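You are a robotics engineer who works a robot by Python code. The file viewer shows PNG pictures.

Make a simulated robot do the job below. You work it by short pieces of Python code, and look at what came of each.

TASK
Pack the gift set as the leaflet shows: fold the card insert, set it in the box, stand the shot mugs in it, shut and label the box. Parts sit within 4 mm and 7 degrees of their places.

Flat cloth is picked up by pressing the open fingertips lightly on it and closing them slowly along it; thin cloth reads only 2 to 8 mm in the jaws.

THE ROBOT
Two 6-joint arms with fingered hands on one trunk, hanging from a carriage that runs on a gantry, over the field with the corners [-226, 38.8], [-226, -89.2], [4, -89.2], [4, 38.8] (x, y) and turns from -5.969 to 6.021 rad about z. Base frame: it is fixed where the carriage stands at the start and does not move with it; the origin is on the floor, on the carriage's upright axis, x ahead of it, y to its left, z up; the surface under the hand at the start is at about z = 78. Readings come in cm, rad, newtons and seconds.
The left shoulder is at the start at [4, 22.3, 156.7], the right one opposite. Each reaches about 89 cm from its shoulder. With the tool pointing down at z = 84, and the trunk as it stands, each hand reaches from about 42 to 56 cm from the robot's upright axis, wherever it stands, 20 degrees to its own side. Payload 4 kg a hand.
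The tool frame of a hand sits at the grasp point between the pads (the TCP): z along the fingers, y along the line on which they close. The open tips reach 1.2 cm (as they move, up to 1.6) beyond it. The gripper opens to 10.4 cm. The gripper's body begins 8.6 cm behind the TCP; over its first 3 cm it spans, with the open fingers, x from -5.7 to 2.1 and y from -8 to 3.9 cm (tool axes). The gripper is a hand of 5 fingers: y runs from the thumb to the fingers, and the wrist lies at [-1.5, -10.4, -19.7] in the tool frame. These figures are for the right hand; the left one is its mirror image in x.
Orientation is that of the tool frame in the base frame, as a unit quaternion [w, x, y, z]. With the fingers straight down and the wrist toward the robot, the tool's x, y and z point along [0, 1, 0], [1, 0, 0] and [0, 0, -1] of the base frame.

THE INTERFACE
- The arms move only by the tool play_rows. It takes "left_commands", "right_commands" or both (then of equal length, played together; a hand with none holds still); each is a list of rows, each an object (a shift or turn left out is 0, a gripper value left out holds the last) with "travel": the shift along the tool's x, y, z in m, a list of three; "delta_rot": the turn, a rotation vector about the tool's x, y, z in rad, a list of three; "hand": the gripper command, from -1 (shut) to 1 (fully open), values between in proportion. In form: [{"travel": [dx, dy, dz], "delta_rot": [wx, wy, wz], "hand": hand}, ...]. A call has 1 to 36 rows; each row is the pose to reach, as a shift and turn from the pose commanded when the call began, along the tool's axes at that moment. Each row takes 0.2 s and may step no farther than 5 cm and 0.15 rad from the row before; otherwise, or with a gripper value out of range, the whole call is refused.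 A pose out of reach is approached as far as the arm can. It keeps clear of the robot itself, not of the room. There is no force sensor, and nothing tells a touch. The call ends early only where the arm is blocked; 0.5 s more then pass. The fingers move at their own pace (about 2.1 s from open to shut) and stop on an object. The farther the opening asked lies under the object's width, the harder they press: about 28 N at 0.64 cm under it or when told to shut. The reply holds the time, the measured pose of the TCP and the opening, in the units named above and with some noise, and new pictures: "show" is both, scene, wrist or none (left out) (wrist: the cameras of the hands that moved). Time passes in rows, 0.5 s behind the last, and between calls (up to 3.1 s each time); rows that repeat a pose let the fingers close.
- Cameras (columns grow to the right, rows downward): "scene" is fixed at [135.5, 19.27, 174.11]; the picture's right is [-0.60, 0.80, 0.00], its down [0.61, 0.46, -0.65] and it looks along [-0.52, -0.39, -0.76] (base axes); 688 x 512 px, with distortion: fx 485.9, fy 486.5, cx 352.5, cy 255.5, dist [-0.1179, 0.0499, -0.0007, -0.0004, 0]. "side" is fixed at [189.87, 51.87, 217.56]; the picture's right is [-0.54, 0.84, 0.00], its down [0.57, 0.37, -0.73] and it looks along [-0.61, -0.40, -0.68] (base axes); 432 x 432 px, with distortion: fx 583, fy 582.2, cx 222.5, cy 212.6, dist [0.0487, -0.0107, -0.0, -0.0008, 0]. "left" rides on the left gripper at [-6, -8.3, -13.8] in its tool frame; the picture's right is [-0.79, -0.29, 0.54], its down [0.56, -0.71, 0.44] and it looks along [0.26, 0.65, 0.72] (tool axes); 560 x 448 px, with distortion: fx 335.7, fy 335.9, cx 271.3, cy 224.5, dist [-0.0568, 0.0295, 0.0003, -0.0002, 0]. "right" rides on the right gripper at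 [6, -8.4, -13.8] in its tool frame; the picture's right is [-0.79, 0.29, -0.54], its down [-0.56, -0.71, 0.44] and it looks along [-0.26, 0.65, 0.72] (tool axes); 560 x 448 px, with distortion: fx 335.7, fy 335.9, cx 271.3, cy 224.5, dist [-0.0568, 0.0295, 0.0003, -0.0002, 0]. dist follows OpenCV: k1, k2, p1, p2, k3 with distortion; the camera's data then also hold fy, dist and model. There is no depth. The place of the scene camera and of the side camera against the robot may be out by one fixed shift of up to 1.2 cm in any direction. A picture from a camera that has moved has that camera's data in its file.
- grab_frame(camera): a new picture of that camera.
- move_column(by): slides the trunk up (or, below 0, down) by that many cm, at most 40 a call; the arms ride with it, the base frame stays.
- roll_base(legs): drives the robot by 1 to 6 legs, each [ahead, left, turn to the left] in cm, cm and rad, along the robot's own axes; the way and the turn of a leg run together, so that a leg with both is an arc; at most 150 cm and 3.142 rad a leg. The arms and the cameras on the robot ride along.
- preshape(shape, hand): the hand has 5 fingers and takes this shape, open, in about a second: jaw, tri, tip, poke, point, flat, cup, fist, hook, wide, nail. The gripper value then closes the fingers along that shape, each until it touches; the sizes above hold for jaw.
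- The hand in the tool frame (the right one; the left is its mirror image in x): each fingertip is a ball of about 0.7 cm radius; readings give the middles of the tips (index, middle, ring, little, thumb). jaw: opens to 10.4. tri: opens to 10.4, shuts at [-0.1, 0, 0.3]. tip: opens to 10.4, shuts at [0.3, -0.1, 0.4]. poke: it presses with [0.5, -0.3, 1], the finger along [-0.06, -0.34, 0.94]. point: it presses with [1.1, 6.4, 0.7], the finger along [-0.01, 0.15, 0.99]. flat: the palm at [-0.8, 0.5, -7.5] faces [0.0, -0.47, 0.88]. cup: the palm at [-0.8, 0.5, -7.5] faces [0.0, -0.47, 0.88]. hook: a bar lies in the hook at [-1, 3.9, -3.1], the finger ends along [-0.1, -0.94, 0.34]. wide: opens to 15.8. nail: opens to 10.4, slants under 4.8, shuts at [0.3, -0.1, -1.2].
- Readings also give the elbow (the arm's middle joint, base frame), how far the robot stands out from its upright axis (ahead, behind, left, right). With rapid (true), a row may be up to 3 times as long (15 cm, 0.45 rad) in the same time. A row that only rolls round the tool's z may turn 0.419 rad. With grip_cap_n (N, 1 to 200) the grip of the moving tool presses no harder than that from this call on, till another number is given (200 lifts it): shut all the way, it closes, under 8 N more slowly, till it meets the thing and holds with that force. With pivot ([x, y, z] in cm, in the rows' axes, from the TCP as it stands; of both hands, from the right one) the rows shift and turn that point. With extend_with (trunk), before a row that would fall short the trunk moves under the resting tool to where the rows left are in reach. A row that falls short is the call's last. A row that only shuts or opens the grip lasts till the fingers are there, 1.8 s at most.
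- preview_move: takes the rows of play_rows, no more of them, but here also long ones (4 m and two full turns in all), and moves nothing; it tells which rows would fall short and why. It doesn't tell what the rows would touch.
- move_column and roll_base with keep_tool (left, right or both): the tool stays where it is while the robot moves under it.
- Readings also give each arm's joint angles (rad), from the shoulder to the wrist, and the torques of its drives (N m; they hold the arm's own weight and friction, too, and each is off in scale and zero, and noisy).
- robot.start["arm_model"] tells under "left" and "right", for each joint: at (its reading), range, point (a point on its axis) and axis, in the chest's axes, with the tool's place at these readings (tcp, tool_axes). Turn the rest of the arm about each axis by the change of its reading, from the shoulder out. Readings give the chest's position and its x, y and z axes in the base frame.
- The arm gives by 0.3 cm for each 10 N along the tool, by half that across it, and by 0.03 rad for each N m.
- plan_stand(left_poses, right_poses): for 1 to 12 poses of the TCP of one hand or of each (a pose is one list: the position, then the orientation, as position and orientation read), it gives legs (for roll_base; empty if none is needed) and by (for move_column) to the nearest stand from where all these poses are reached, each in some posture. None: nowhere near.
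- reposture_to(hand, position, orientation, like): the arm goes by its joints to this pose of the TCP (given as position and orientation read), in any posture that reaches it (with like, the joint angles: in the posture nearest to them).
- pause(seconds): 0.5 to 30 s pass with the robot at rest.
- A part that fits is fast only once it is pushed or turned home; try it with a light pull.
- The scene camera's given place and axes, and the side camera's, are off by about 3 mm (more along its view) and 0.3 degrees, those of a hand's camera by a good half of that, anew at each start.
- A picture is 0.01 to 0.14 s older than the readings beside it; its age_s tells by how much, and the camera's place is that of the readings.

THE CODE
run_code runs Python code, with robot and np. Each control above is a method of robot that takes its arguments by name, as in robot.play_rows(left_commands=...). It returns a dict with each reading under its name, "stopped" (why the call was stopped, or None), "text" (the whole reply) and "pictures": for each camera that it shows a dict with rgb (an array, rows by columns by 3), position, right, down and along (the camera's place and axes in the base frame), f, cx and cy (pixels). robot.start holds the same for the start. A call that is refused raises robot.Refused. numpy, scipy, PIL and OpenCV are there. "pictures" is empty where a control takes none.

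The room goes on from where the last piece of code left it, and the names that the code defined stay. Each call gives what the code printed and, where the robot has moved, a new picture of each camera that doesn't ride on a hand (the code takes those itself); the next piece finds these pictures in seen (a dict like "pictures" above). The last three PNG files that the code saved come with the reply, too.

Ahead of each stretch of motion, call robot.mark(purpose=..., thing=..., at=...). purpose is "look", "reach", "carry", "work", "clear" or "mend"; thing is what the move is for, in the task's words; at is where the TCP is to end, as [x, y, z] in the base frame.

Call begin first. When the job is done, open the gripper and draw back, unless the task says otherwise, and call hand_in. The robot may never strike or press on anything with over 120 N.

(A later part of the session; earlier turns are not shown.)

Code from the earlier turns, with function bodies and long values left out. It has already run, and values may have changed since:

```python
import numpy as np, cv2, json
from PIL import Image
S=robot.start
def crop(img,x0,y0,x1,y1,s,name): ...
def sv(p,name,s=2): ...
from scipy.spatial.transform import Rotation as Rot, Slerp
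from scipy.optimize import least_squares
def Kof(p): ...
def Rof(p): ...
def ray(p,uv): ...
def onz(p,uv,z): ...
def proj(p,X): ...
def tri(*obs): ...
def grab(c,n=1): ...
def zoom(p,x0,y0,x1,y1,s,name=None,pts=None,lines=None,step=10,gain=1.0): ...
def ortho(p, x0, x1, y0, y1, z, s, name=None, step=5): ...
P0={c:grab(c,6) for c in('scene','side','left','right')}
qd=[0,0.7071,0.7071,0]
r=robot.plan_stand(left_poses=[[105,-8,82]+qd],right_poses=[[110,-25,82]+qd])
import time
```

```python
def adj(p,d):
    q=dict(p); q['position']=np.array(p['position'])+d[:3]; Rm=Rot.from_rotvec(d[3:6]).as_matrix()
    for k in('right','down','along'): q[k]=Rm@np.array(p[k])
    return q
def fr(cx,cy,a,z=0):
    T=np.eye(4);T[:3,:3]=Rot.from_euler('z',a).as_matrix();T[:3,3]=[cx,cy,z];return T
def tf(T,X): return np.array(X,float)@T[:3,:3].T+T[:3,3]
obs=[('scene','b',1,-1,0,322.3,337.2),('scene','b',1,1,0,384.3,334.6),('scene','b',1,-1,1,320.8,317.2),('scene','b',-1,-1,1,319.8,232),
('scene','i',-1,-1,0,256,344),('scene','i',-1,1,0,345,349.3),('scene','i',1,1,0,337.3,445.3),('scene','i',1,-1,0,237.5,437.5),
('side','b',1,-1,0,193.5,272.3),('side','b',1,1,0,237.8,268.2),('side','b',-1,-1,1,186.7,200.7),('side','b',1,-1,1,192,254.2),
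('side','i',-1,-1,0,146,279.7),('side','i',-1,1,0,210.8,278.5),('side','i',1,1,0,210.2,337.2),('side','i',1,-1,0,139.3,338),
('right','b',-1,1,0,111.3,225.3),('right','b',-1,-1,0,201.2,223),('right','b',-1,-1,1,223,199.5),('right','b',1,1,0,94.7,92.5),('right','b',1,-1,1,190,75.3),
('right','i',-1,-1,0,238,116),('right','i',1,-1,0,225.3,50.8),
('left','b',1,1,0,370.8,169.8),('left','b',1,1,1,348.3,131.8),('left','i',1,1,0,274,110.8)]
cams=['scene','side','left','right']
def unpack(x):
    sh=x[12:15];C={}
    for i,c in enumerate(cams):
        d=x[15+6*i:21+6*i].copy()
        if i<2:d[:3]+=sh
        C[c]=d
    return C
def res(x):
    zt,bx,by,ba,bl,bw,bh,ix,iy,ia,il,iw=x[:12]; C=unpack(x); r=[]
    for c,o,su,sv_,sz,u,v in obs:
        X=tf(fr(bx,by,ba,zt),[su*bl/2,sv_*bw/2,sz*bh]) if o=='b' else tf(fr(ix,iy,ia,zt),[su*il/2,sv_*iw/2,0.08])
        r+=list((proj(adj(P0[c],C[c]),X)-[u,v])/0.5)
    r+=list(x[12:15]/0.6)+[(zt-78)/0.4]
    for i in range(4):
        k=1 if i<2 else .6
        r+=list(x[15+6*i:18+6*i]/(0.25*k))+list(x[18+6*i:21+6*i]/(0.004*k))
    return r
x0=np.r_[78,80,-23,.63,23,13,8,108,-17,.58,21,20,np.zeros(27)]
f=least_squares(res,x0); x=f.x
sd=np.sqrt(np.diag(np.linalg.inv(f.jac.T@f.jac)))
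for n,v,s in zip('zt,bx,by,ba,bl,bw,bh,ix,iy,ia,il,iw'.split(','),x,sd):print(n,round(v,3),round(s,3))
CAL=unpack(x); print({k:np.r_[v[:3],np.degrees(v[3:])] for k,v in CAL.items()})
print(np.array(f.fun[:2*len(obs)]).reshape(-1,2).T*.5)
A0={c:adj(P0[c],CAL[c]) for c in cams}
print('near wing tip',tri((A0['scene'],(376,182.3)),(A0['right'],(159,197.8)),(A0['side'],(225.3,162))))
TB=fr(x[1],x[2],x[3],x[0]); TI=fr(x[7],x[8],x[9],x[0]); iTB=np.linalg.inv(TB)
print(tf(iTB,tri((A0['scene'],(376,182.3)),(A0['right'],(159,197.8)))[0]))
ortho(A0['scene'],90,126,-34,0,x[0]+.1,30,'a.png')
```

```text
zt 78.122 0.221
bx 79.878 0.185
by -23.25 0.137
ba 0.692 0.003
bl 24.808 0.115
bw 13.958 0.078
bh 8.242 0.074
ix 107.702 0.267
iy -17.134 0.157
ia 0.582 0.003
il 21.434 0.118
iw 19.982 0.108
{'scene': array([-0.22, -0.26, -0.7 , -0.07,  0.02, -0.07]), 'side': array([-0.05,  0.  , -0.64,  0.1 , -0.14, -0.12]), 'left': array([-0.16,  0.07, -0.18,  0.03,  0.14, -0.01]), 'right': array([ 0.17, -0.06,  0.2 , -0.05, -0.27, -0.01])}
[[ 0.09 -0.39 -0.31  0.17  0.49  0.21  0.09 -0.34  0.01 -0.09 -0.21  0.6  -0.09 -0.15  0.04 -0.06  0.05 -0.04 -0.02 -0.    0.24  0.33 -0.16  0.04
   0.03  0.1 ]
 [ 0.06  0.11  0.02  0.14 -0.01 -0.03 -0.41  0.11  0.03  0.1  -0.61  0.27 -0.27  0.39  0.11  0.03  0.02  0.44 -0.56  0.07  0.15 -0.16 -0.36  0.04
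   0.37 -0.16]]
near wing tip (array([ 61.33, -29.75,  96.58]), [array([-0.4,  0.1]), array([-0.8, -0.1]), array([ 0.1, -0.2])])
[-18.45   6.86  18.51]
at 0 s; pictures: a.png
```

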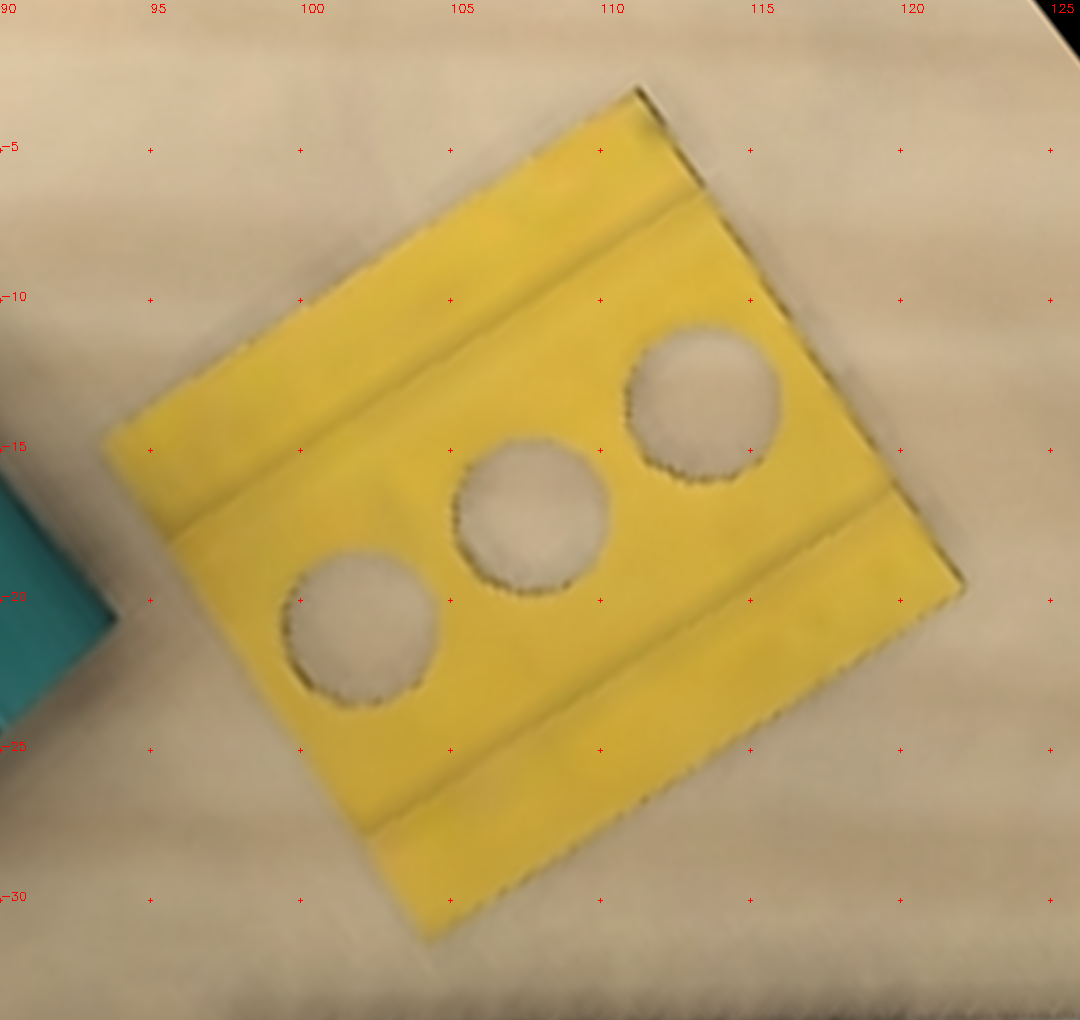

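```python
ZT=78.1
def onplane(p,uv,P,n):
    d=ray(p,uv);o=np.array(p['position']);t=((np.array(P)-o)@n)/(d@n);return o+d*np.asarray(t)[...,None]
vb=TB[:3,1];ub=TB[:3,0]
Pl=tf(TB,[0,6.95,8])
for n,uv in dict(wingtip=(266,73.8),wing2=(285.5,101),wing3=(325,123.5),wingroot=(356,130.8),wingtoproot=(306,44),lidcorner=(302.8,37.8),flaproot=(306.5,35.3),flapedge=(286,0),crease2=(440,7)).items():
    print(n,tf(iTB,onplane(A0['left'],uv,Pl,vb)))
print('flap near top',tf(iTB,tri((A0['scene'],(380.3,173)),(A0['side'],(228.3,153)),(A0['right'],(177,40)))[0]))
zoom(P0['scene'],395,140,470,205,14,'a.png',step=10)
zoom(P0['side'],238,132,294,182,18,'b.png',step=10)
zoom(P0['scene'],420,0,688,200,4,'c.png',step=20)
```

```text
wingtip [18.39  6.95 18.46]
wing2 [18.49  6.95 14.1 ]
wing3 [14.98  6.95  9.85]
wingroot [11.28  6.95  8.48]
wingtoproot [11.27  6.95 21.06]
lidcorner [11.22  6.95 21.74]
flaproot [10.71  6.95 21.9 ]
flapedge [10.75  6.95 25.39]
crease2 [-0.5   6.95 21.75]
flap near top [-9.38  6.77 28.94]
at 0 s; pictures: a.png, b.png, c.png
```

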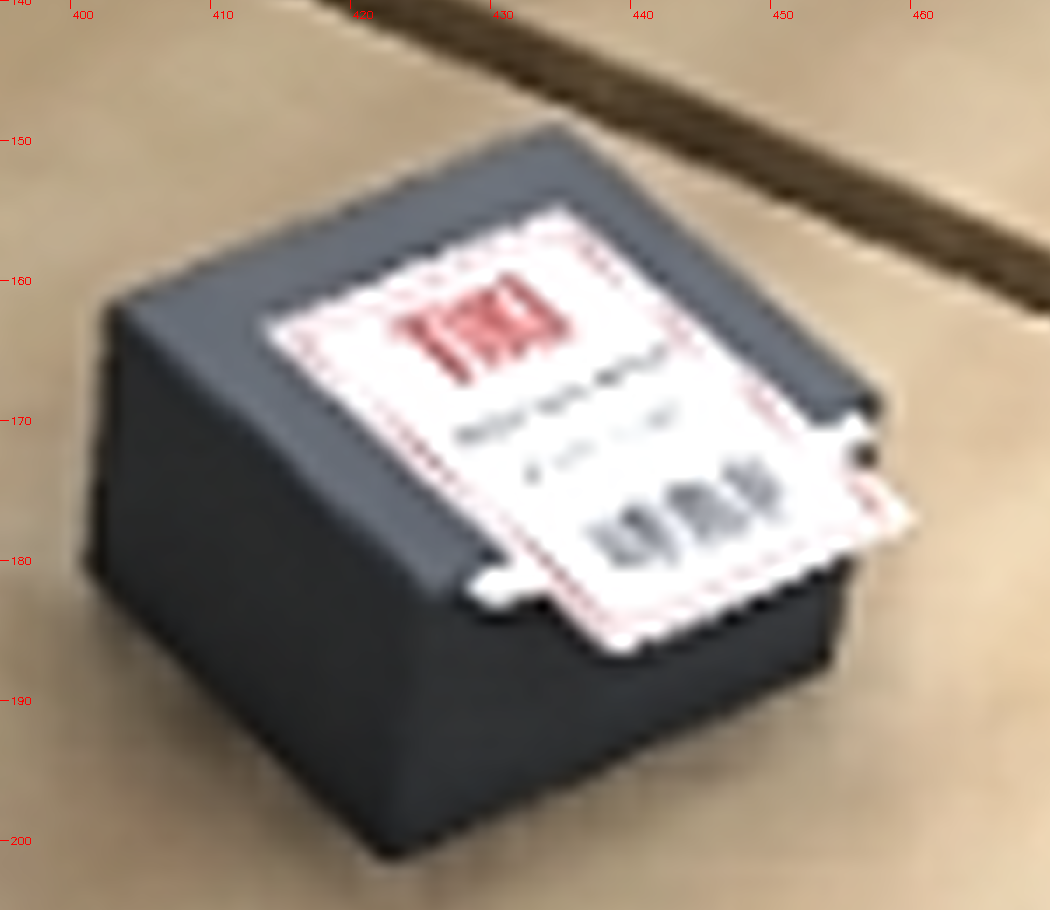

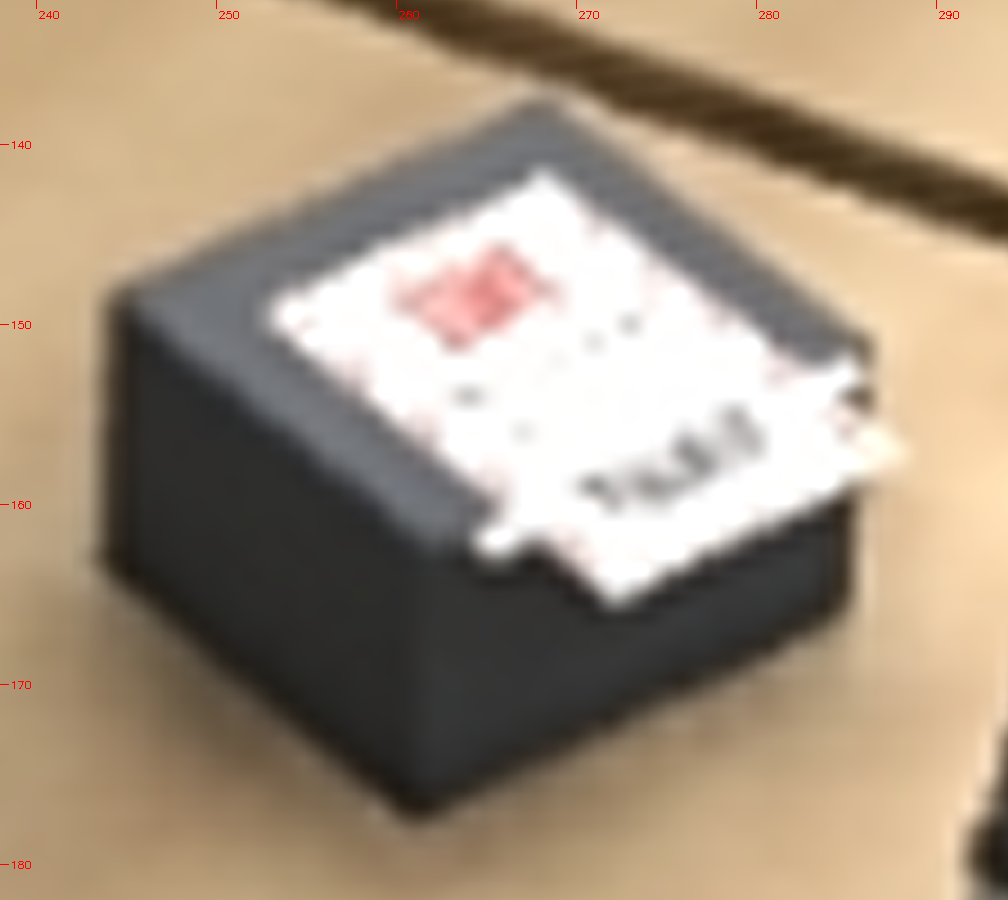

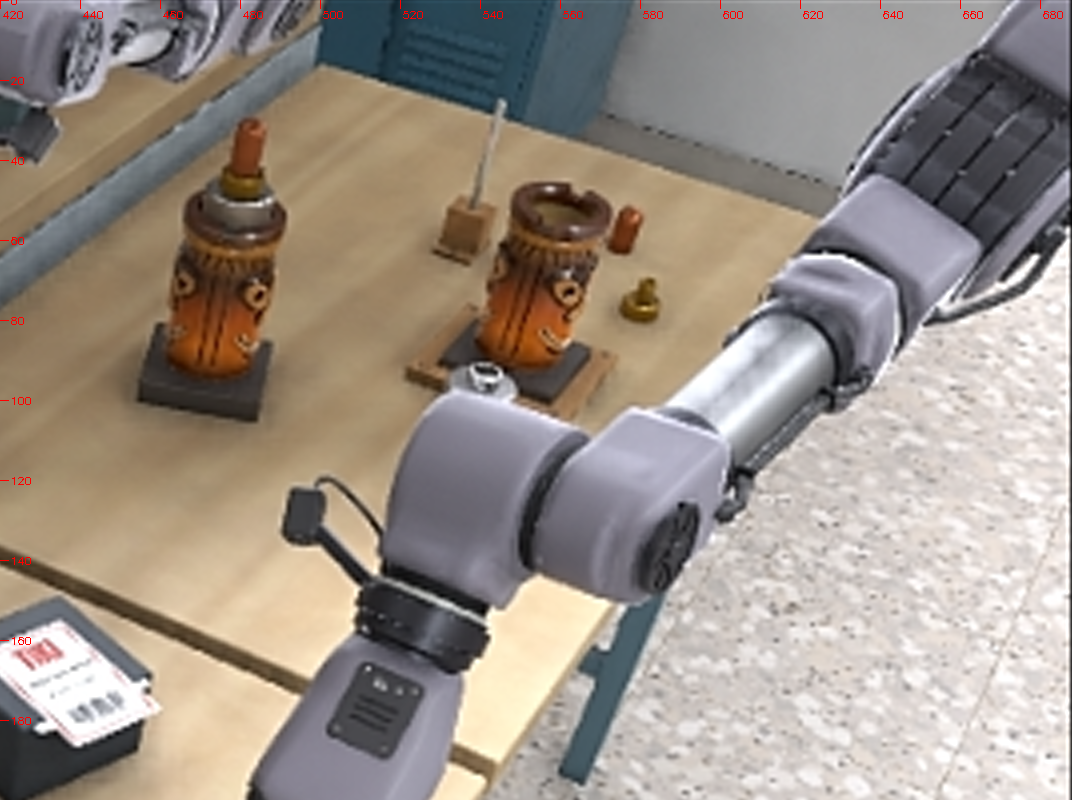

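```python
sc=A0['scene']
print('printer bottom',onz(sc,[(400.7,181),(422.8,201.7),(454.7,187)],ZT))
for z in(85,85.5,86,86.5):print(z,onz(sc,[(402.5,161.5),(425.5,182),(458,168.5),(435,148.5)],z)[:,:2].ravel())
print('label',onz(sc,[(413.3,163),(435,154.3),(460.3,177),(439,187)],86))
print('blue top',tri((sc,(436.2,294.5)),(A0['side'],(272.5,237.3)),(A0['left'],(353.5,230.5))))
print('red top',tri((sc,(357.8,190.3)),(A0['side'],(211.5,170.7)),(A0['right'],(175.5,319.5))))
print('green',onz(A0['side'],(299.5,197.5),ZT))
print('tiki',onz(sc,[(471,98),(549,93),(536,61),(580,77)],ZT))
print('post',onz(sc,[(292,120)],ZT+5), 'leaflet',onz(sc,[(269,314),(127,459)],ZT))
print('edge',onz(sc,[(349,460),(515,235),(541,197)],ZT))
AM=S['arm_model']
def skew(w): return np.array([[0,-w[2],w[1]],[w[2],0,-w[0]],[-w[1],w[0],0]])
JI=[0,1,3,4,5,6]
class Arm:
    def __init__(s,side):
        m=AM[side]; s.side=side; s.q0=np.array(m['at'])[JI]; s.rng=np.array(m['range'])[JI]
        s.p=np.array(m['point'])[JI]; s.a=np.array(m['axis'])[JI]; s.a/=np.linalg.norm(s.a,axis=1)[:,None]
        s.M=np.eye(4); s.M[:3,:3]=Rot.from_matrix(np.array(m['tool_axes']).T).as_matrix(); s.M[:3,3]=m['tcp']
        s.K=[skew(a) for a in s.a]; s.K2=[k@k for k in s.K]
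    def fk(s,q,full=False):
        R=np.eye(3);t=np.zeros(3);P=[];A=[]
        for i in range(6):
            P.append(R@s.p[i]+t);A.append(R@s.a[i])
            d=q[i]-s.q0[i];Ri=np.eye(3)+np.sin(d)*s.K[i]+(1-np.cos(d))*s.K2[i]
            t=t+R@(s.p[i]-Ri@s.p[i]);R=R@Ri
        T=np.eye(4);T[:3,:3]=R@s.M[:3,:3];T[:3,3]=R@s.M[:3,3]+t
        return (T,np.array(P),np.array(A)) if full else T
    def jac(s,q):
        T,P,A=s.fk(q,True); return T,np.r_[np.cross(A,T[:3,3]-P).T,A.T*20]
    def ik(s,Tt,q,it=40,clip=True):
        q=np.array(q,float)
        for k in range(it):
            T,J=s.jac(q); e=np.r_[Tt[:3,3]-T[:3,3],20*cv2.Rodrigues(Tt[:3,:3]@T[:3,:3].T)[0].ravel()]
            n=np.linalg.norm(e)
            if n<0.02:break
            dq=np.linalg.solve(J.T@J+np.eye(6)*(0.05+0.1*min(n,10)**2*0.3),J.T@e)
            m=np.abs(dq).max()
            q=q+dq*min(1,0.5/m)
            if clip:q=np.clip(q,s.rng[:,0],s.rng[:,1])
        return q,n
    def margin(s,q): return np.minimum(q-s.rng[:,0],s.rng[:,1]-q).min()
    def allik(s,Tt,n=14):
        rs=np.random.RandomState(0);out=[]
        for i in range(n):
            q,e=s.ik(Tt,np.r_[rs.uniform(-.3,1.6),rs.uniform(-.2,1.3),rs.uniform(.5,1.8),rs.uniform(-2.5,2.5),rs.uniform(-1.5,1.5),rs.uniform(-2.7,2.7)])
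            if e<0.1 and all(np.abs(q-o).max()>.1 for o in out): out.append(q)
        return out
ARM={k:Arm(k) for k in('left','right')}
def chestT(x,y,h,z): return fr(x,y,h,z)
def q6(r,side): return np.array(r[side+'_joint angles'])[JI]
def q7(q): return [float(q[0]),float(q[1]),0.0]+[float(v) for v in q[2:]]
def poseT(r,side):
    T=np.eye(4);w,a,b,c=r[side+'_orientation'];T[:3,:3]=Rot.from_quat([a,b,c,w]).as_matrix();T[:3,3]=r[side+'_position'];return T
def chestR(r):
    T=np.eye(4);T[:3,:3]=Rot.from_matrix(np.array(r['chest axes']).T).as_matrix();T[:3,3]=r['chest position'];return T
def quat(T): a,b,c,w=Rot.from_matrix(T[:3,:3]).as_quat();return [float(w),float(a),float(b),float(c)]
RD=np.array([[0,1,0],[1,0,0],[0,0,-1.]]).T
def hand(pos,yaw=0,pitch=0,roll=0,spin=0):
    # degrees. pitch 0: fingers down, 90: tool z ahead (palm down). roll: about the heading; spin: about tool z
    T=np.eye(4);T[:3,:3]=Rot.from_euler('z',yaw,degrees=True).as_matrix()@Rot.from_euler('x',roll,degrees=True).as_matrix()@Rot.from_euler('y',-pitch,degrees=True).as_matrix()@RD@Rot.from_euler('z',spin,degrees=True).as_matrix();T[:3,3]=pos;return T
inv=np.linalg.inv
for side in ARM:
    T,P,A=ARM[side].fk(q6(S,side),True); print(side,T[:3,3],P, tf(inv(T),P[4:]),A[5]@T[:3,:3])
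    print(ARM[side].fk(np.zeros(6),True))
```

```text
printer bottom [[ 38.49 -35.87  78.1 ]
 [ 42.18 -25.91  78.1 ]
 [ 31.03 -21.67  78.1 ]]
85 [ 38.02 -36.15  41.69 -26.2   31.   -21.82  26.96 -31.79]
85.5 [ 38.57 -35.84  42.22 -25.95  31.59 -21.59  27.57 -31.5 ]
86 [ 39.12 -35.53  42.75 -25.69  32.18 -21.36  28.18 -31.21]
86.5 [ 39.67 -35.21  43.27 -25.43  32.77 -21.13  28.79 -30.92]
label [[ 37.82 -32.71  86.  ]
 [ 30.57 -29.81  86.  ]
 [ 35.04 -19.07  86.  ]
 [ 42.28 -21.7   86.  ]]
blue top (array([73.45, -4.23, 85.48]), [array([-0.3,  0.4]), array([ 0.4, -0.3]), array([ 0.4, -0.4])])
red top (array([ 56.14, -38.85,  85.33]), [array([-0.2,  0.3]), array([ 0.1, -0.2]), array([-0.3,  0. ])])
green [44.53 -9.04 78.1 ]
tiki [[-15.92 -40.58  78.1 ]
 [-38.03 -18.92  78.1 ]
 [-58.75 -32.53  78.1 ]
 [-57.96 -13.48  78.1 ]]
post [[ 39.43 -77.68  83.1 ]] leaflet [[ 96.56 -34.7   78.1 ]
 [138.77 -33.71  78.1 ]]
edge [[112.11   0.69  78.1 ]
 [ 38.11   0.99  78.1 ]
 [ 19.2    0.83  78.1 ]]
left [ 62.29  -0.87 -54.8 ] [[  4.    15.24   0.  ]
 [  4.    22.3    0.  ]
 [ 23.55  12.82 -26.86]
 [ 32.63  10.43 -31.17]
 [ 51.85   0.64 -35.08]
 [ 55.16   0.63 -39.48]] [[  1.5  -10.44 -19.73]
 [  1.5   -7.13 -15.33]] [ 0.  -0.6 -0.8]
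(array([[  0.  ,   0.8 ,  -0.6 ,   0.45],
       [  1.  ,  -0.  ,   0.  ,  27.07],
       [  0.  ,  -0.6 ,  -0.8 , -87.34],
       [  0.  ,   0.  ,   0.  ,   1.  ]]), array([[  4.  ,  15.24,   0.  ],
       [  4.  ,  22.3 ,   0.  ],
       [  7.02,  22.3 , -34.41],
       [  3.99,  22.3 , -44.29],
       [  3.99,  28.57, -65.3 ],
       [  3.99,  28.57, -70.81]]), array([[ 0., -1.,  0.],
       [ 1.,  0., -0.],
       [-0., -1., -0.],
       [ 0., -0.,  1.],
       [-0., -1., -0.],
       [ 0., -0.,  1.]]))
right [ 50.16 -37.72 -46.55] [[  4.   -15.23   0.  ]
 [  4.   -22.3    0.  ]
 [  8.7  -34.2  -32.09]
 [ 19.03 -34.5  -32.37]
 [ 39.71 -39.2  -26.83]
 [ 43.02 -39.21 -31.22]] [[ -1.51 -10.44 -19.73]
 [ -1.51  -7.13 -15.34]] [0.  0.6 0.8]
(array([[  0.  ,   0.8 ,  -0.6 ,   0.46],
       [  1.  ,  -0.  ,  -0.  , -27.06],
       [ -0.  ,  -0.6 ,  -0.8 , -87.34],
       [  0.  ,   0.  ,   0.  ,   1.  ]]), array([[  4.  , -15.23,   0.  ],
       [  4.  , -22.3 ,   0.  ],
       [  7.02, -22.3 , -34.41],
       [  4.  , -22.3 , -44.29],
       [  3.99, -28.56, -65.3 ],
       [  4.  , -28.56, -70.8 ]]), array([[ 0., -1.,  0.],
       [-1.,  0.,  0.],
       [-0., -1.,  0.],
       [-0., -0., -1.],
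       [-0., -1.,  0.],
       [ 0., -0., -1.]]))
at 0 s; pictures: none, as the robot has not moved
```

```python
def hand_caps(side,gap=10.4,shape='jaw'):
    # capsules in tool frame (right hand; mirrored for left): (a,b,r,name)
    s=gap/10.4; C=[]
    kn=[(1.3,2.6,-9.3),(-0.8,2.8,-9.4),(-2.9,2.5,-9.5),(-4.8,2.0,-9.8)]
    op=np.array([[1.1,5.8,.3],[-1,5.9,.4],[-3.1,5.9,0],[-5.5,5.5,-1.8],[0,-6,.2]]);sh=np.array([[.6,.7,.4],[-1,.7,.4],[-2.6,.8,0],[-4.5,.9,-1.2],[0,-.8,.3]])
    tips=sh+(op-sh)*s
    for i in range(4):
        k=np.array(kn[i]);t=tips[i]
        if shape=='flat':
            t=k+np.array([0,.8,.6])*(10 if i<3 else 9); C.append((k,t,.85,'f%d'%i));continue
        if (shape in('tip','nail','point','poke') and i>0) or (shape=='tri' and i>1):
            m=k+[0,0.3,4.6];C+=[(k,m,1.0,'f%d'%i),(m,m+[0,-3,1.5],.9,'f%d'%i)];continue
        m=k+(t-k)*.5+[0,1.3,0]
        C+=[(k,m,1.0,'f%d'%i),(m,t,.75,'f%d'%i)]
    tb=np.array([0.6,-3.6,-11.5])
    if shape=='flat': C.append((tb,np.array([4.1,1,-4.]),1.1,'th'))
    else:
        tm=np.array([0.3,-3.6-1.8*s,-5]);C+=[(tb,tm,1.6,'th'),(tm,tips[4],.85,'th')]
    for xx in(0.3,-1.6,-3.6): C.append((np.array([xx,1.6,-10.]),np.array([-1.5+(xx+1.6)*.6,-5,-13.]),2.2,'palm'))
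    C+=[(np.array([-1.5,-6.3,-14.2]),np.array([-1.5,-7.1,-15.3]),3.6,'flange'),(np.array([6,-8.6,-14.2]),np.array([6.2,-9.,-14.7]),1.7,'cam'),(np.array([6,-8.6,-14.2]),np.array([1,-7,-15]),.6,'cam')]
    m=np.array([1 if side=='right' else -1,1,1])
    return [(np.array(a)*m,np.array(b)*m,r,n) for a,b,r,n in C]
def arm_caps(side,q,Tc,gap=10.4,shape='jaw'):
    T,P,A=ARM[side].fk(q,True); Tw=Tc@T; P=tf(Tc,P);A=A@Tc[:3,:3].T
    off=(P[4]-P[3])-A[3]*((P[4]-P[3])@A[3]); fa=P[4]-off; o=off/np.linalg.norm(off)
    C=[(P[1],P[2],6,'upper'),(P[2],P[3],5,'elbow'),(P[3],fa,3.6,'fore'),(fa,fa+o*0.5,4.8,'wristA'),(P[4],P[4]+o*0.5,4.8,'wristB')]
    return C+[(tf(Tw,a),tf(Tw,b),r,n) for a,b,r,n in hand_caps(side,gap,shape)]
def drawcaps(p,C,box,s,name=None):
    im=zoom(p,*box,s,step=20)
    for a,b,r,n in C:
        m=np.zeros(im.shape[:2],np.uint8)
        for t in np.linspace(0,1,12):
            X=a+(b-a)*t;d=(X-p['position'])@p['along']
            if d<3:continue
            uv=(proj(p,X)-box[:2])*s
            if np.abs(uv).max()<9000:cv2.circle(m,(int(uv[0]),int(uv[1])),int(r/d*p['f']*s),255,-1)
        cv2.drawContours(im,cv2.findContours(m,cv2.RETR_EXTERNAL,cv2.CHAIN_APPROX_NONE)[0],-1,(0,255,0),1)
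    if name:Image.fromarray(im).save(name)
    return im
Tc=chestR(S)
CC=arm_caps('left',q6(S,'left'),Tc)+arm_caps('right',q6(S,'right'),Tc)
drawcaps(A0['scene'],CC,(450,0,688,260),4.5,'a.png')
a=drawcaps(A0['scene'],CC,(330,0,500,130),5); b=zoom(P0['scene'],330,0,500,130,5,step=20)
Image.fromarray(np.vstack([a,b])).save('b.png')
print(poseT(S,'left')[:3,3],(Tc@ARM['left'].fk(q6(S,'left')))[:3,3])
```

```text
[ 62.21  -0.92 101.92] [ 62.25  -0.84 101.97]
at 0 s; pictures: a.png, b.png
```

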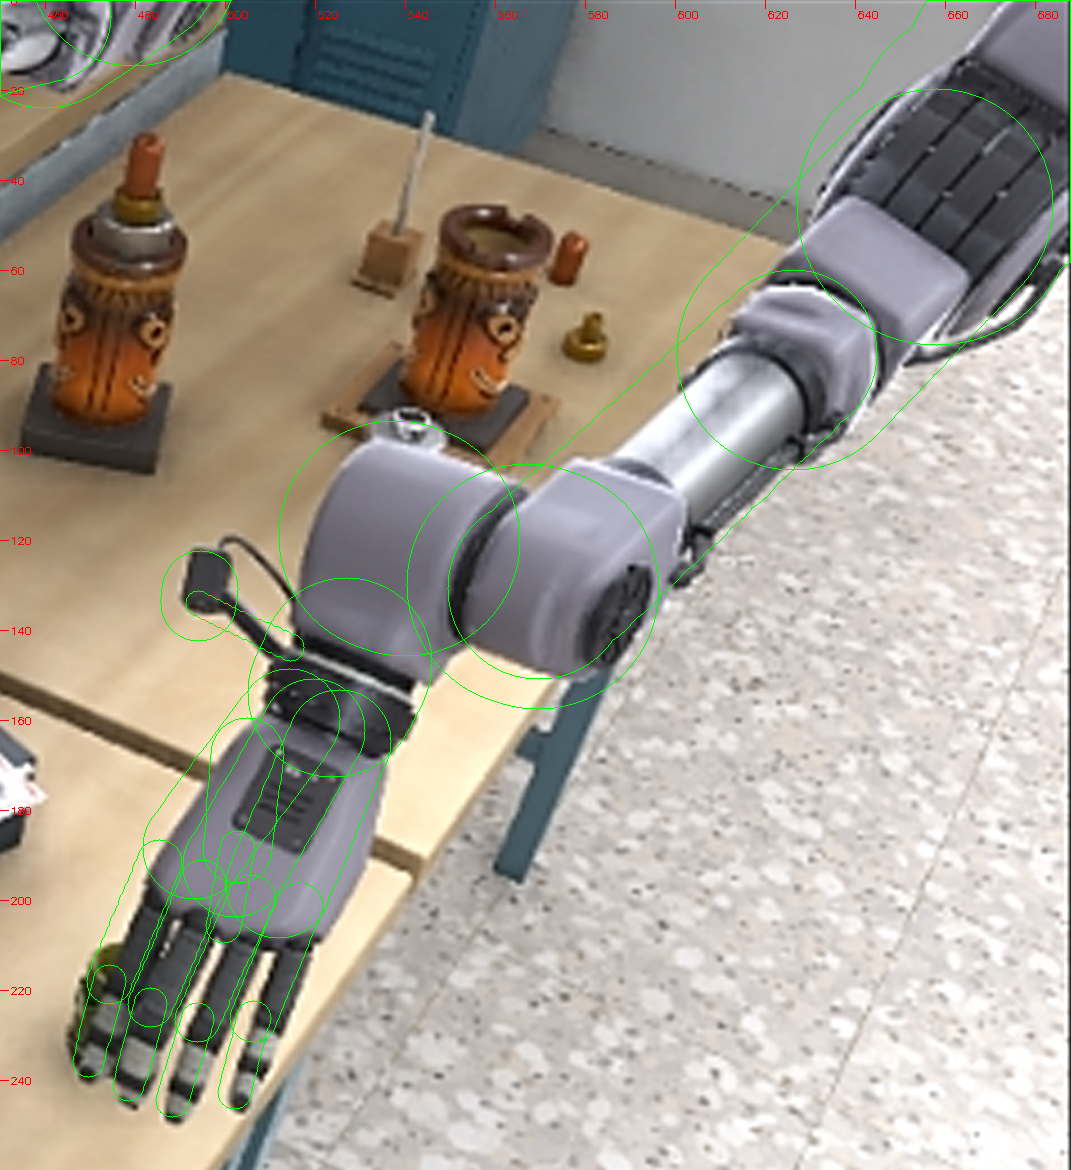

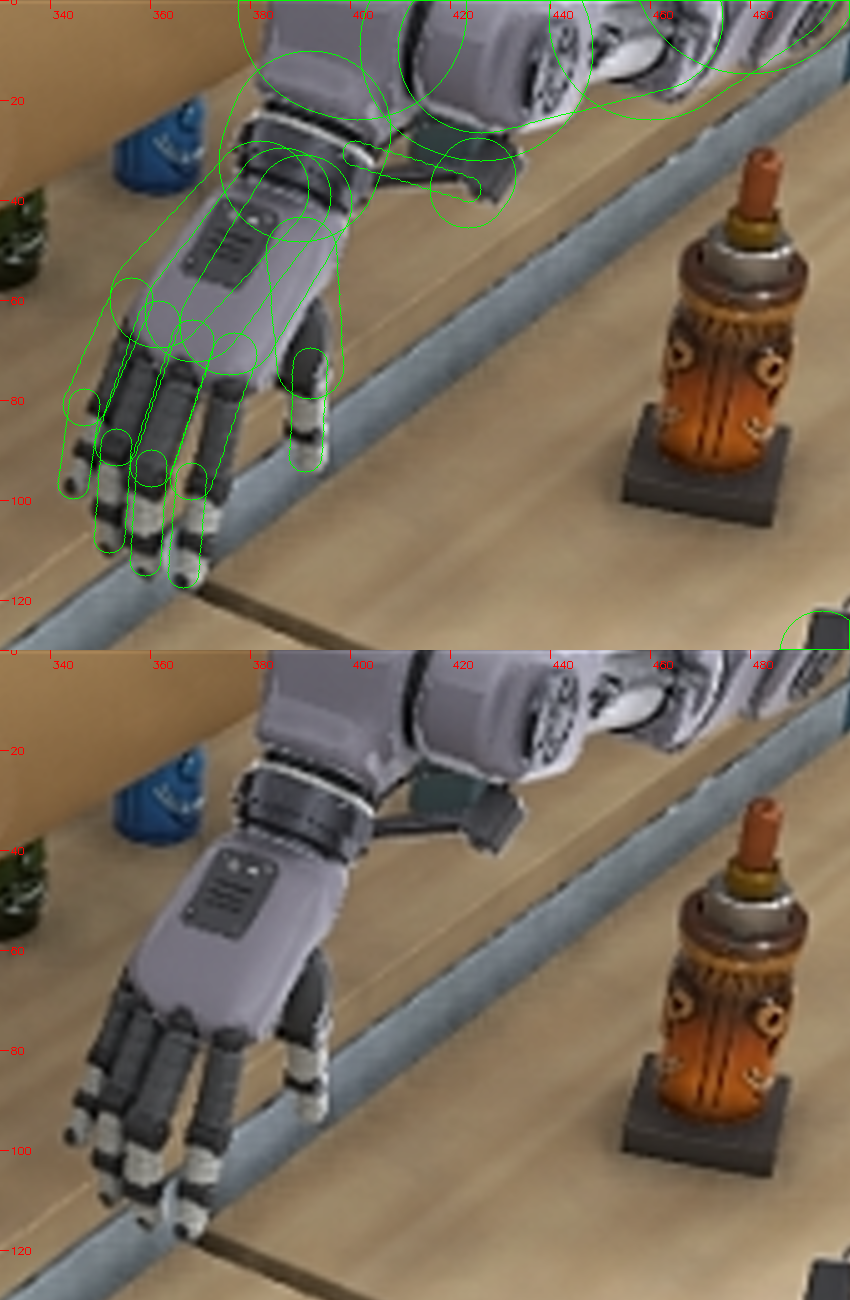

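```python
def obox(T,lo,hi): 
    lo=np.array(lo,float);hi=np.array(hi,float);return (inv(T),(lo+hi)/2,(hi-lo)/2)
def rotax(p,a,deg):
    T=np.eye(4);a=np.array(a,float);T[:3,:3]=Rot.from_rotvec(a/np.linalg.norm(a)*np.radians(deg)).as_matrix();T[:3,3]=np.array(p)-T[:3,:3]@np.array(p,float);return T
def tr(*v): T=np.eye(4);T[:3,3]=np.ravel(v);return T
TB=fr(79.88,-23.25,0.692,ZT)
def lidT(TB,lid=90,wn=0,wf=0,flap=0):
    # lid frame: x=u, y=normal (outside), z=h from hinge
    Tl=TB@tr(0,6.9,8.27)@rotax([0,0,0],[1,0,0],90-lid)
    return Tl,Tl@rotax([-11.28,0,0],[0,0,1],wn),Tl@rotax([11.28,0,0],[0,0,1],-wf),Tl@rotax([0,0,13.5],[1,0,0],flap)
def mkenv(lid=90,wn=0,wf=0,flap=0,mugs=True):
    I=np.eye(4);E={'table':obox(I,[-85,-63.5,66],[144.5,.9,ZT]),'counter':obox(I,[-100,-150,0],[100,-65,90]),'roll':obox(I,[-60,-100,85],[52,-62,135]),
    'front':obox(TB,[-12.4,-7,0],[12.4,-6.8,8.25]),'back':obox(TB,[-12.4,6.8,0],[12.4,7,8.25]),'wallN':obox(TB,[-12.4,-7,0],[-11.5,7,8.25]),'wallF':obox(TB,[11.5,-7,0],[12.4,7,8.25]),
    'printer':obox(fr(34.8,-28.8,np.radians(68),ZT),[-5.5,-6,0],[8.6,6,8]),'tiki':obox(I,[-28,-48,78],[-14,-34,108]),'tiki2':obox(I,[-50,-28,78],[-34,-12,100]),'leaflet':obox(I,[96,-60,78],[140,-34.5,84]),'leaflet2':obox(I,[96,-62,78],[140,-44,103])}
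    Tl,Tn,Tf,Tp=lidT(TB,lid,wn,wf,flap)
    E['lid']=obox(Tl,[-11.3,-.1,0],[11.3,.1,13.5]);E['flap']=obox(Tp,[-10.7,-.1,13.5],[10.7,.1,20.7])
    for n,T,s in(('wingN',Tn,-1),('wingF',Tf,1)):
        for k,(d,h0,h1) in enumerate([(3.7,1,12),(5.5,3,11.2),(7.1,5.2,10.4)]):
            a,b=sorted([s*11.28,s*(11.28+d)]);E[n+str(k)]=obox(T,[a,-.1,h0],[b,.1,h1])
    if mugs:
        for n,c in(('blue',(73.45,-4.2)),('red',(56.15,-38.85)),('green',(44.5,-9))):E[n]=obox(tr(*c,ZT),[-2.1,-2.1,0],[2.1,2.1,7.4])
    return E
ENV=mkenv()
def cappts(C,n=7):
    t=np.linspace(0,1,n)[:,None]
    return np.concatenate([a+(b-a)*t for a,b,r,_ in C]),np.repeat([c[2] for c in C],n),np.repeat([c[3] for c in C],n)
def clear(C,E=None,skip=()):
    E=ENV if E is None else E; X,r,nm=cappts(C);out=[]
    for k,(Ti,c,h) in E.items():
        d=np.abs(tf(Ti,X)-c)-h;d=np.linalg.norm(np.maximum(d,0),axis=1)+np.minimum(d.max(1),0)-r
        for pn,en in skip:
            if k.startswith(en): d=np.where(np.char.startswith(nm,pn),99,d)
        i=d.argmin();out.append((round(float(d[i]),1),str(nm[i]),k))
    return sorted(out)[:3]
def cc(C1,C2):
    X,r,n=cappts(C1);Y,s,m=cappts(C2);D=np.linalg.norm(X[:,None]-Y[None],axis=2)-r[:,None]-s[None];i,j=np.unravel_index(D.argmin(),D.shape);return round(float(D[i,j]),1),str(n[i]),str(m[j])
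def attip(tip,pos,**k):
    T=hand([0,0,0],**k);T[:3,3]=np.array(pos)-T[:3,:3]@np.array(tip,float);return T
TI=fr(107.7,-17.13,0.582,ZT)
tipP=[1.1,6.3,0.0]
for press,cy,up,ob in [((103.5,-12),-4.6,3,10),((103,-13.6),-3.0,0,10),((102.5,-14.6),-2.2,-2.5,10)]:
    cx=79.88+(25.2-(cy+23.25)*.638)/.77; d=np.array([cx-107.7,cy+17.13,0])
    T1=attip(tipP,list(press)+[ZT+.85],yaw=-58,pitch=27);T2=tr(d)@T1
    pp=tf(tr(d)@TI,[up,7.9,.1]);T3=hand(pp,yaw=-56.7+ob,pitch=90)
    print('press',press,'centre',cx,cy,'pinch',pp,'end press',np.array(press)+d[:2])
    for z in(95,100,106):
      for y in(5,15,25):
        Tc=chestT(4,y,np.radians(75),z);o=[]
        s1=[q for q in ARM['right'].allik(inv(Tc)@T1,6)];s3=ARM['right'].allik(inv(Tc)@T3,6)
        print(z,y,[(q,clear(arm_caps('right',q,Tc,shape='point'),skip=[('f0','table'),('th','table')])[0]) for q in s1][:2],'|',[(q,clear(arm_caps('right',q,Tc,gap=4),skip=[('f','table')])[0]) for q in s3][:2])
```

```text
press (103.5, -12) centre 97.15441558441557 -4.6 pinch [95.32  3.65 78.2 ] end press [92.95  0.53]
95 5 [] | [(array([ 0.12,  0.97,  0.65, -1.17, -1.63,  2.01]), (-6.0, 'upper', 'table')), (array([ 0.03,  1.1 ,  1.1 ,  2.08,  1.78, -1.5 ]), (-4.6, 'elbow', 'table'))]
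95 15 [] | [(array([-0.38,  1.14,  0.83, -0.72, -1.73,  2.17]), (-3.2, 'upper', 'table')), (array([-0.46,  1.36,  1.12,  2.6 ,  1.9 , -1.18]), (1.7, 'th', 'table'))]
95 25 [] | [(array([-0.92,  1.28,  0.92, -0.23, -1.76,  2.49]), (1.7, 'th', 'table'))]
100 5 [(array([-0.83,  1.73,  0.55, -1.96,  1.15, -1.43]), (0.0, 'f2', 'table'))] | [(array([ 0.3 ,  0.87,  0.36, -1.33, -1.58,  2.19]), (-1.2, 'upper', 'table')), (array([ 0.18,  0.96,  0.89,  1.91,  1.7 , -1.39]), (-2.8, 'upper', 'table'))]
100 15 [] | [(array([-0.12,  0.99,  0.57, -0.98, -1.61,  2.25]), (0.0, 'upper', 'table')), (array([-0.22,  1.15,  0.98,  2.29,  1.79, -1.21]), (1.7, 'th', 'table'))]
100 25 [] | [(array([-0.44,  1.05,  0.59, -0.71, -1.59,  2.43]), (1.7, 'th', 'table')), (array([-0.53,  1.25,  0.89,  2.6 ,  1.75, -0.95]), (1.7, 'th', 'table'))]
106 5 [(array([ 0.08,  1.16,  0.63,  0.1 , -1.34,  1.77]), (0.0, 'f2', 'table'))] | []
106 15 [(array([-0.4 ,  1.46,  0.39, -2.42,  1.02, -1.55]), (0.0, 'f2', 'table'))] | [(array([ 0.14,  0.94,  0.57,  1.95,  1.61, -1.06]), (1.7, 'th', 'table'))]
106 25 [] | [(array([-0.03,  1.  ,  0.46,  2.1 ,  1.53, -0.87]), (1.7, 'th', 'table'))]
press (103, -13.6) centre 95.82870129870129 -3.0 pinch [91.49  3.6  78.2 ] end press [91.13  0.53]
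95 5 [] | [(array([-0.11,  1.01,  0.93, -1.01, -1.79,  1.92]), (-8.2, 'elbow', 'table')), (array([-0.18,  1.19,  1.32,  2.22,  1.98, -1.53]), (-4.1, 'elbow', 'table'))]
95 15 [] | [(array([-0.75,  1.27,  1.14, -0.39, -1.98,  2.26]), (-3.3, 'elbow', 'table'))]
95 25 [] | []
100 5 [] | [(array([ 0.02,  0.89,  0.73, -1.15, -1.73,  2.04]), (-5.6, 'upper', 'table')), (array([-0.05,  1.02,  1.17,  2.04,  1.88, -1.48]), (-3.6, 'elbow', 'table'))]
100 15 [] | [(array([-0.4 ,  1.03,  0.89, -0.78, -1.81,  2.2 ]), (-3.3, 'elbow', 'table')), (array([-0.46,  1.24,  1.2 ,  2.49,  1.99, -1.18]), (1.7, 'th', 'table'))]
100 25 [] | [(array([-0.78,  1.12,  0.94, -0.44, -1.83,  2.46]), (1.3, 'elbow', 'table'))]
106 5 [(array([-0.18,  1.25,  0.77,  0.32, -1.36,  1.87]), (0.0, 'f2', 'table')), (array([-0.08,  1.41,  0.57, -2.74,  1.27, -1.51]), (0.0, 'f2', 'table'))] | [(array([ 0.26,  0.78,  0.33, -1.33, -1.67,  2.27]), (-0.1, 'elbow', 'table')), (array([ 0.14,  0.85,  0.87,  1.86,  1.77, -1.32]), (0.0, 'elbow', 'table'))]
106 15 [(array([-0.69,  1.5 ,  0.41, -2.16,  0.96, -1.5 ]), (0.0, 'f2', 'table'))] | [(array([-0.12,  0.87,  0.55, -1.04, -1.68,  2.32]), (0.5, 'elbow', 'table')), (array([-0.2 ,  1.01,  0.98,  2.18,  1.84, -1.18]), (1.7, 'th', 'table'))]
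106 25 [(array([-0.67,  1.28,  0.44,  0.75, -0.84,  1.83]), (0.0, 'f2', 'table'))] | [(array([-0.37,  0.92,  0.55, -0.83, -1.64,  2.48]), (1.7, 'th', 'table')), (array([-0.45,  1.09,  0.91,  2.44,  1.81, -0.94]), (1.7, 'th', 'table'))]
press (102.5, -14.6) centre 95.16584415584416 -2.2 pinch [88.73  3.03 78.2 ] end press [89.97  0.33]
95 5 [] | [(array([-0.27,  1.06,  1.1 , -0.91, -1.92,  1.9 ]), (-8.8, 'elbow', 'table'))]
95 15 [] | []
95 25 [] | []
100 5 [] | [(array([-0.13,  0.92,  0.92, -1.07, -1.84,  1.98]), (-7.3, 'elbow', 'table'))]
100 15 [] | [(array([-0.58,  1.08,  1.07, -0.65, -1.95,  2.21]), (-4.5, 'elbow', 'table'))]
100 25 [] | [(array([-1.01,  1.2 ,  1.14, -0.24, -1.98,  2.56]), (1.1, 'th', 'table'))]
106 5 [(array([-0.48,  1.36,  0.88,  0.56, -1.34,  2.01]), (0.0, 'f2', 'table')), (array([-0.26,  1.46,  0.6 , -2.58,  1.24, -1.46]), (0.0, 'f2', 'table'))] | [(array([ 0.05,  0.79,  0.62, -1.21, -1.77,  2.15]), (-4.2, 'elbow', 'table')), (array([-0.03,  0.89,  1.09,  1.94,  1.89, -1.4 ]), (-2.0, 'elbow', 'table'))]
106 15 [] | [(array([-0.3 ,  0.89,  0.77, -0.93, -1.8 ,  2.27]), (-2.3, 'elbow', 'table')), (array([-0.36,  1.06,  1.15,  2.28,  1.98, -1.19]), (1.1, 'th', 'table'))]
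106 25 [(array([-1.  ,  1.34,  0.58,  0.96, -0.79,  1.98]), (0.0, 'f2', 'table'))] | [(array([-0.57,  0.94,  0.78, -0.7 , -1.78,  2.47]), (1.1, 'th', 'table')), (array([-0.62,  1.14,  1.07,  2.57,  1.94, -0.91]), (1.1, 'th', 'table'))]
at 0 s; pictures: none, as the robot has not moved
```

```python
def interp(Ta,Tb,t,piv=None):
    piv=np.zeros(3) if piv is None else np.array(piv,float)
    T=np.eye(4);T[:3,:3]=Ta[:3,:3]@Rot.from_rotvec(t*Rot.from_matrix(Ta[:3,:3].T@Tb[:3,:3]).as_rotvec()).as_matrix()
    T[:3,3]=tf(Ta,piv)*(1-t)+tf(Tb,piv)*t-T[:3,:3]@piv;return T
def dist(Ta,Tb): return np.linalg.norm(Ta[:3,3]-Tb[:3,3]),Rot.from_matrix(Ta[:3,:3].T@Tb[:3,:3]).magnitude()
def dense(Ts,dp=5,da=.25):
    out=[Ts[0]]
    for a,b in zip(Ts[:-1],Ts[1:]):
        d,g=dist(a,b);n=max(1,int(np.ceil(max(d/dp,g/da))));out+=[interp(a,b,(i+1)/n) for i in range(n)]
    return out
def smin(side,q): return np.linalg.svd(ARM[side].jac(q)[1],compute_uv=False)[-1]
def follow(side,Ts,Tc,q):
    iT=inv(Tc);Q=[]
    for T in Ts:
        q2,e=ARM[side].ik(iT@T,q,it=25)
        if e>0.15 or (Q and np.abs(q2-q).max()>1.0):return None
        q=q2;Q.append(q)
    return np.array(Q)
def rate(side,Ts,Tc,seeds=None,E=None,skip=(),gap=10.4,shape='jaw',every=2):
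    out=[]
    starts=ARM[side].allik(inv(Tc)@Ts[0],7) if seeds is None else [q for q,e in [ARM[side].ik(inv(Tc)@Ts[0],s,it=60) for s in seeds] if e<.1]
    for q in starts:
        Q=follow(side,Ts,Tc,q)
        if Q is None:continue
        m=min(ARM[side].margin(v) for v in Q);s=min(smin(side,v) for v in Q)
        c=min(clear(arm_caps(side,v,Tc,gap,shape),E,skip)[0] for v in Q[::every].tolist()+[Q[-1]])
        out.append((round(m,2),round(s,1),c,Q))
    return out
press=(103,-13.2);cy=-3.4;cx=96.1;d=np.array([cx-107.7,cy+17.13,0])
T1=attip(tipP,list(press)+[ZT+.85],yaw=-58,pitch=25);T2=tr(d)@T1
pp=tf(tr(d)@TI,[0.5,7.9,.1]);T3=hand(pp,yaw=-46.7,pitch=90);T3a=T3@tr(0,0,-5)
path=dense([tr(0,0,4)@T1,T1,T2,tr(0,0,3)@T2,T3a,T3,tr(0,3,8)@T3])
t0=time.time();res_=[]
for h in(35,45,55,65,75):
  for y in(-5,3,10,17,24):
    for z in(101,105,109,113):
        Tc=chestT(4,y,np.radians(h),z)
        for m,s,c,Q in rate('right',path,Tc,seeds=[[.3,.9,.7,0,-1.2,1.5],[0,1.2,.6,-2.5,1.2,-1.5],[0,1.2,.6,2.5,1.2,-1.5]],skip=[('f0','table'),('f1','table'),('f2','table'),('f3','table'),('th','table')],gap=4):
            res_.append((s,m,c,h,y,z,Q[0],Q[-1]))
for r in sorted(res_,key=lambda r:-r[0])[:14]:print(r)
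print(time.time()-t0)
```

```text
(np.float64(3.4), np.float64(0.02), (-4.9, 'upper', 'table'), 55, 10, 101, array([ 0.9 ,  1.03,  0.74,  2.73,  1.43, -1.98]), array([ 0.52,  0.61,  1.16,  1.47,  1.44, -1.69]))
(np.float64(2.8), np.float64(0.05), (-5.9, 'upper', 'table'), 65, 3, 101, array([ 0.7 ,  1.  ,  0.65, -0.37, -1.46,  1.44]), array([ 0.51,  0.72,  0.67, -1.6 , -1.56,  1.85]))
(np.float64(2.3), np.float64(0.05), (-3.2, 'upper', 'table'), 65, 10, 105, array([ 0.38,  1.11,  0.71, -0.1 , -1.38,  1.55]), array([ 0.3 ,  0.79,  0.71, -1.45, -1.59,  1.96]))
(np.float64(2.2), np.float64(0.13), (-3.5, 'upper', 'table'), 55, 17, 101, array([ 0.83,  0.96,  0.52, -0.45, -1.25,  1.35]), array([ 0.39,  0.75,  0.82, -1.56, -1.46,  1.89]))
(np.float64(2.1), np.float64(0.16), (-3.1, 'upper', 'table'), 55, 10, 101, array([ 0.96,  0.84,  0.47, -0.61, -1.3 ,  1.39]), array([ 0.58,  0.63,  0.67, -1.74, -1.47,  1.89]))
(np.float64(1.1), np.float64(0.15), (-3.1, 'upper', 'table'), 55, 24, 101, array([ 0.78,  1.06,  0.44, -0.36, -1.12,  1.33]), array([ 0.2 ,  0.88,  0.9 , -1.38, -1.47,  1.95]))
(np.float64(0.4), np.float64(0.09), (-2.1, 'upper', 'table'), 55, 17, 105, array([ 0.82,  0.93,  0.42, -0.49, -1.16,  1.43]), array([ 0.42,  0.7 ,  0.67, -1.63, -1.48,  2.01]))
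(np.float64(0.3), np.float64(0.05), (-4.9, 'upper', 'table'), 55, 3, 101, array([ 1.05,  0.89,  0.66,  2.54,  1.46, -1.96]), array([ 0.73,  0.46,  0.91,  1.27,  1.44, -1.62]))
(np.float64(0.3), np.float64(0.04), (-2.9, 'upper', 'table'), 55, 10, 105, array([ 0.87,  1.  ,  0.66,  2.71,  1.37, -1.91]), array([ 0.55,  0.56,  1.01,  1.4 ,  1.47, -1.56]))
9.759282112121582
at 0 s; pictures: none, as the robot has not moved
```

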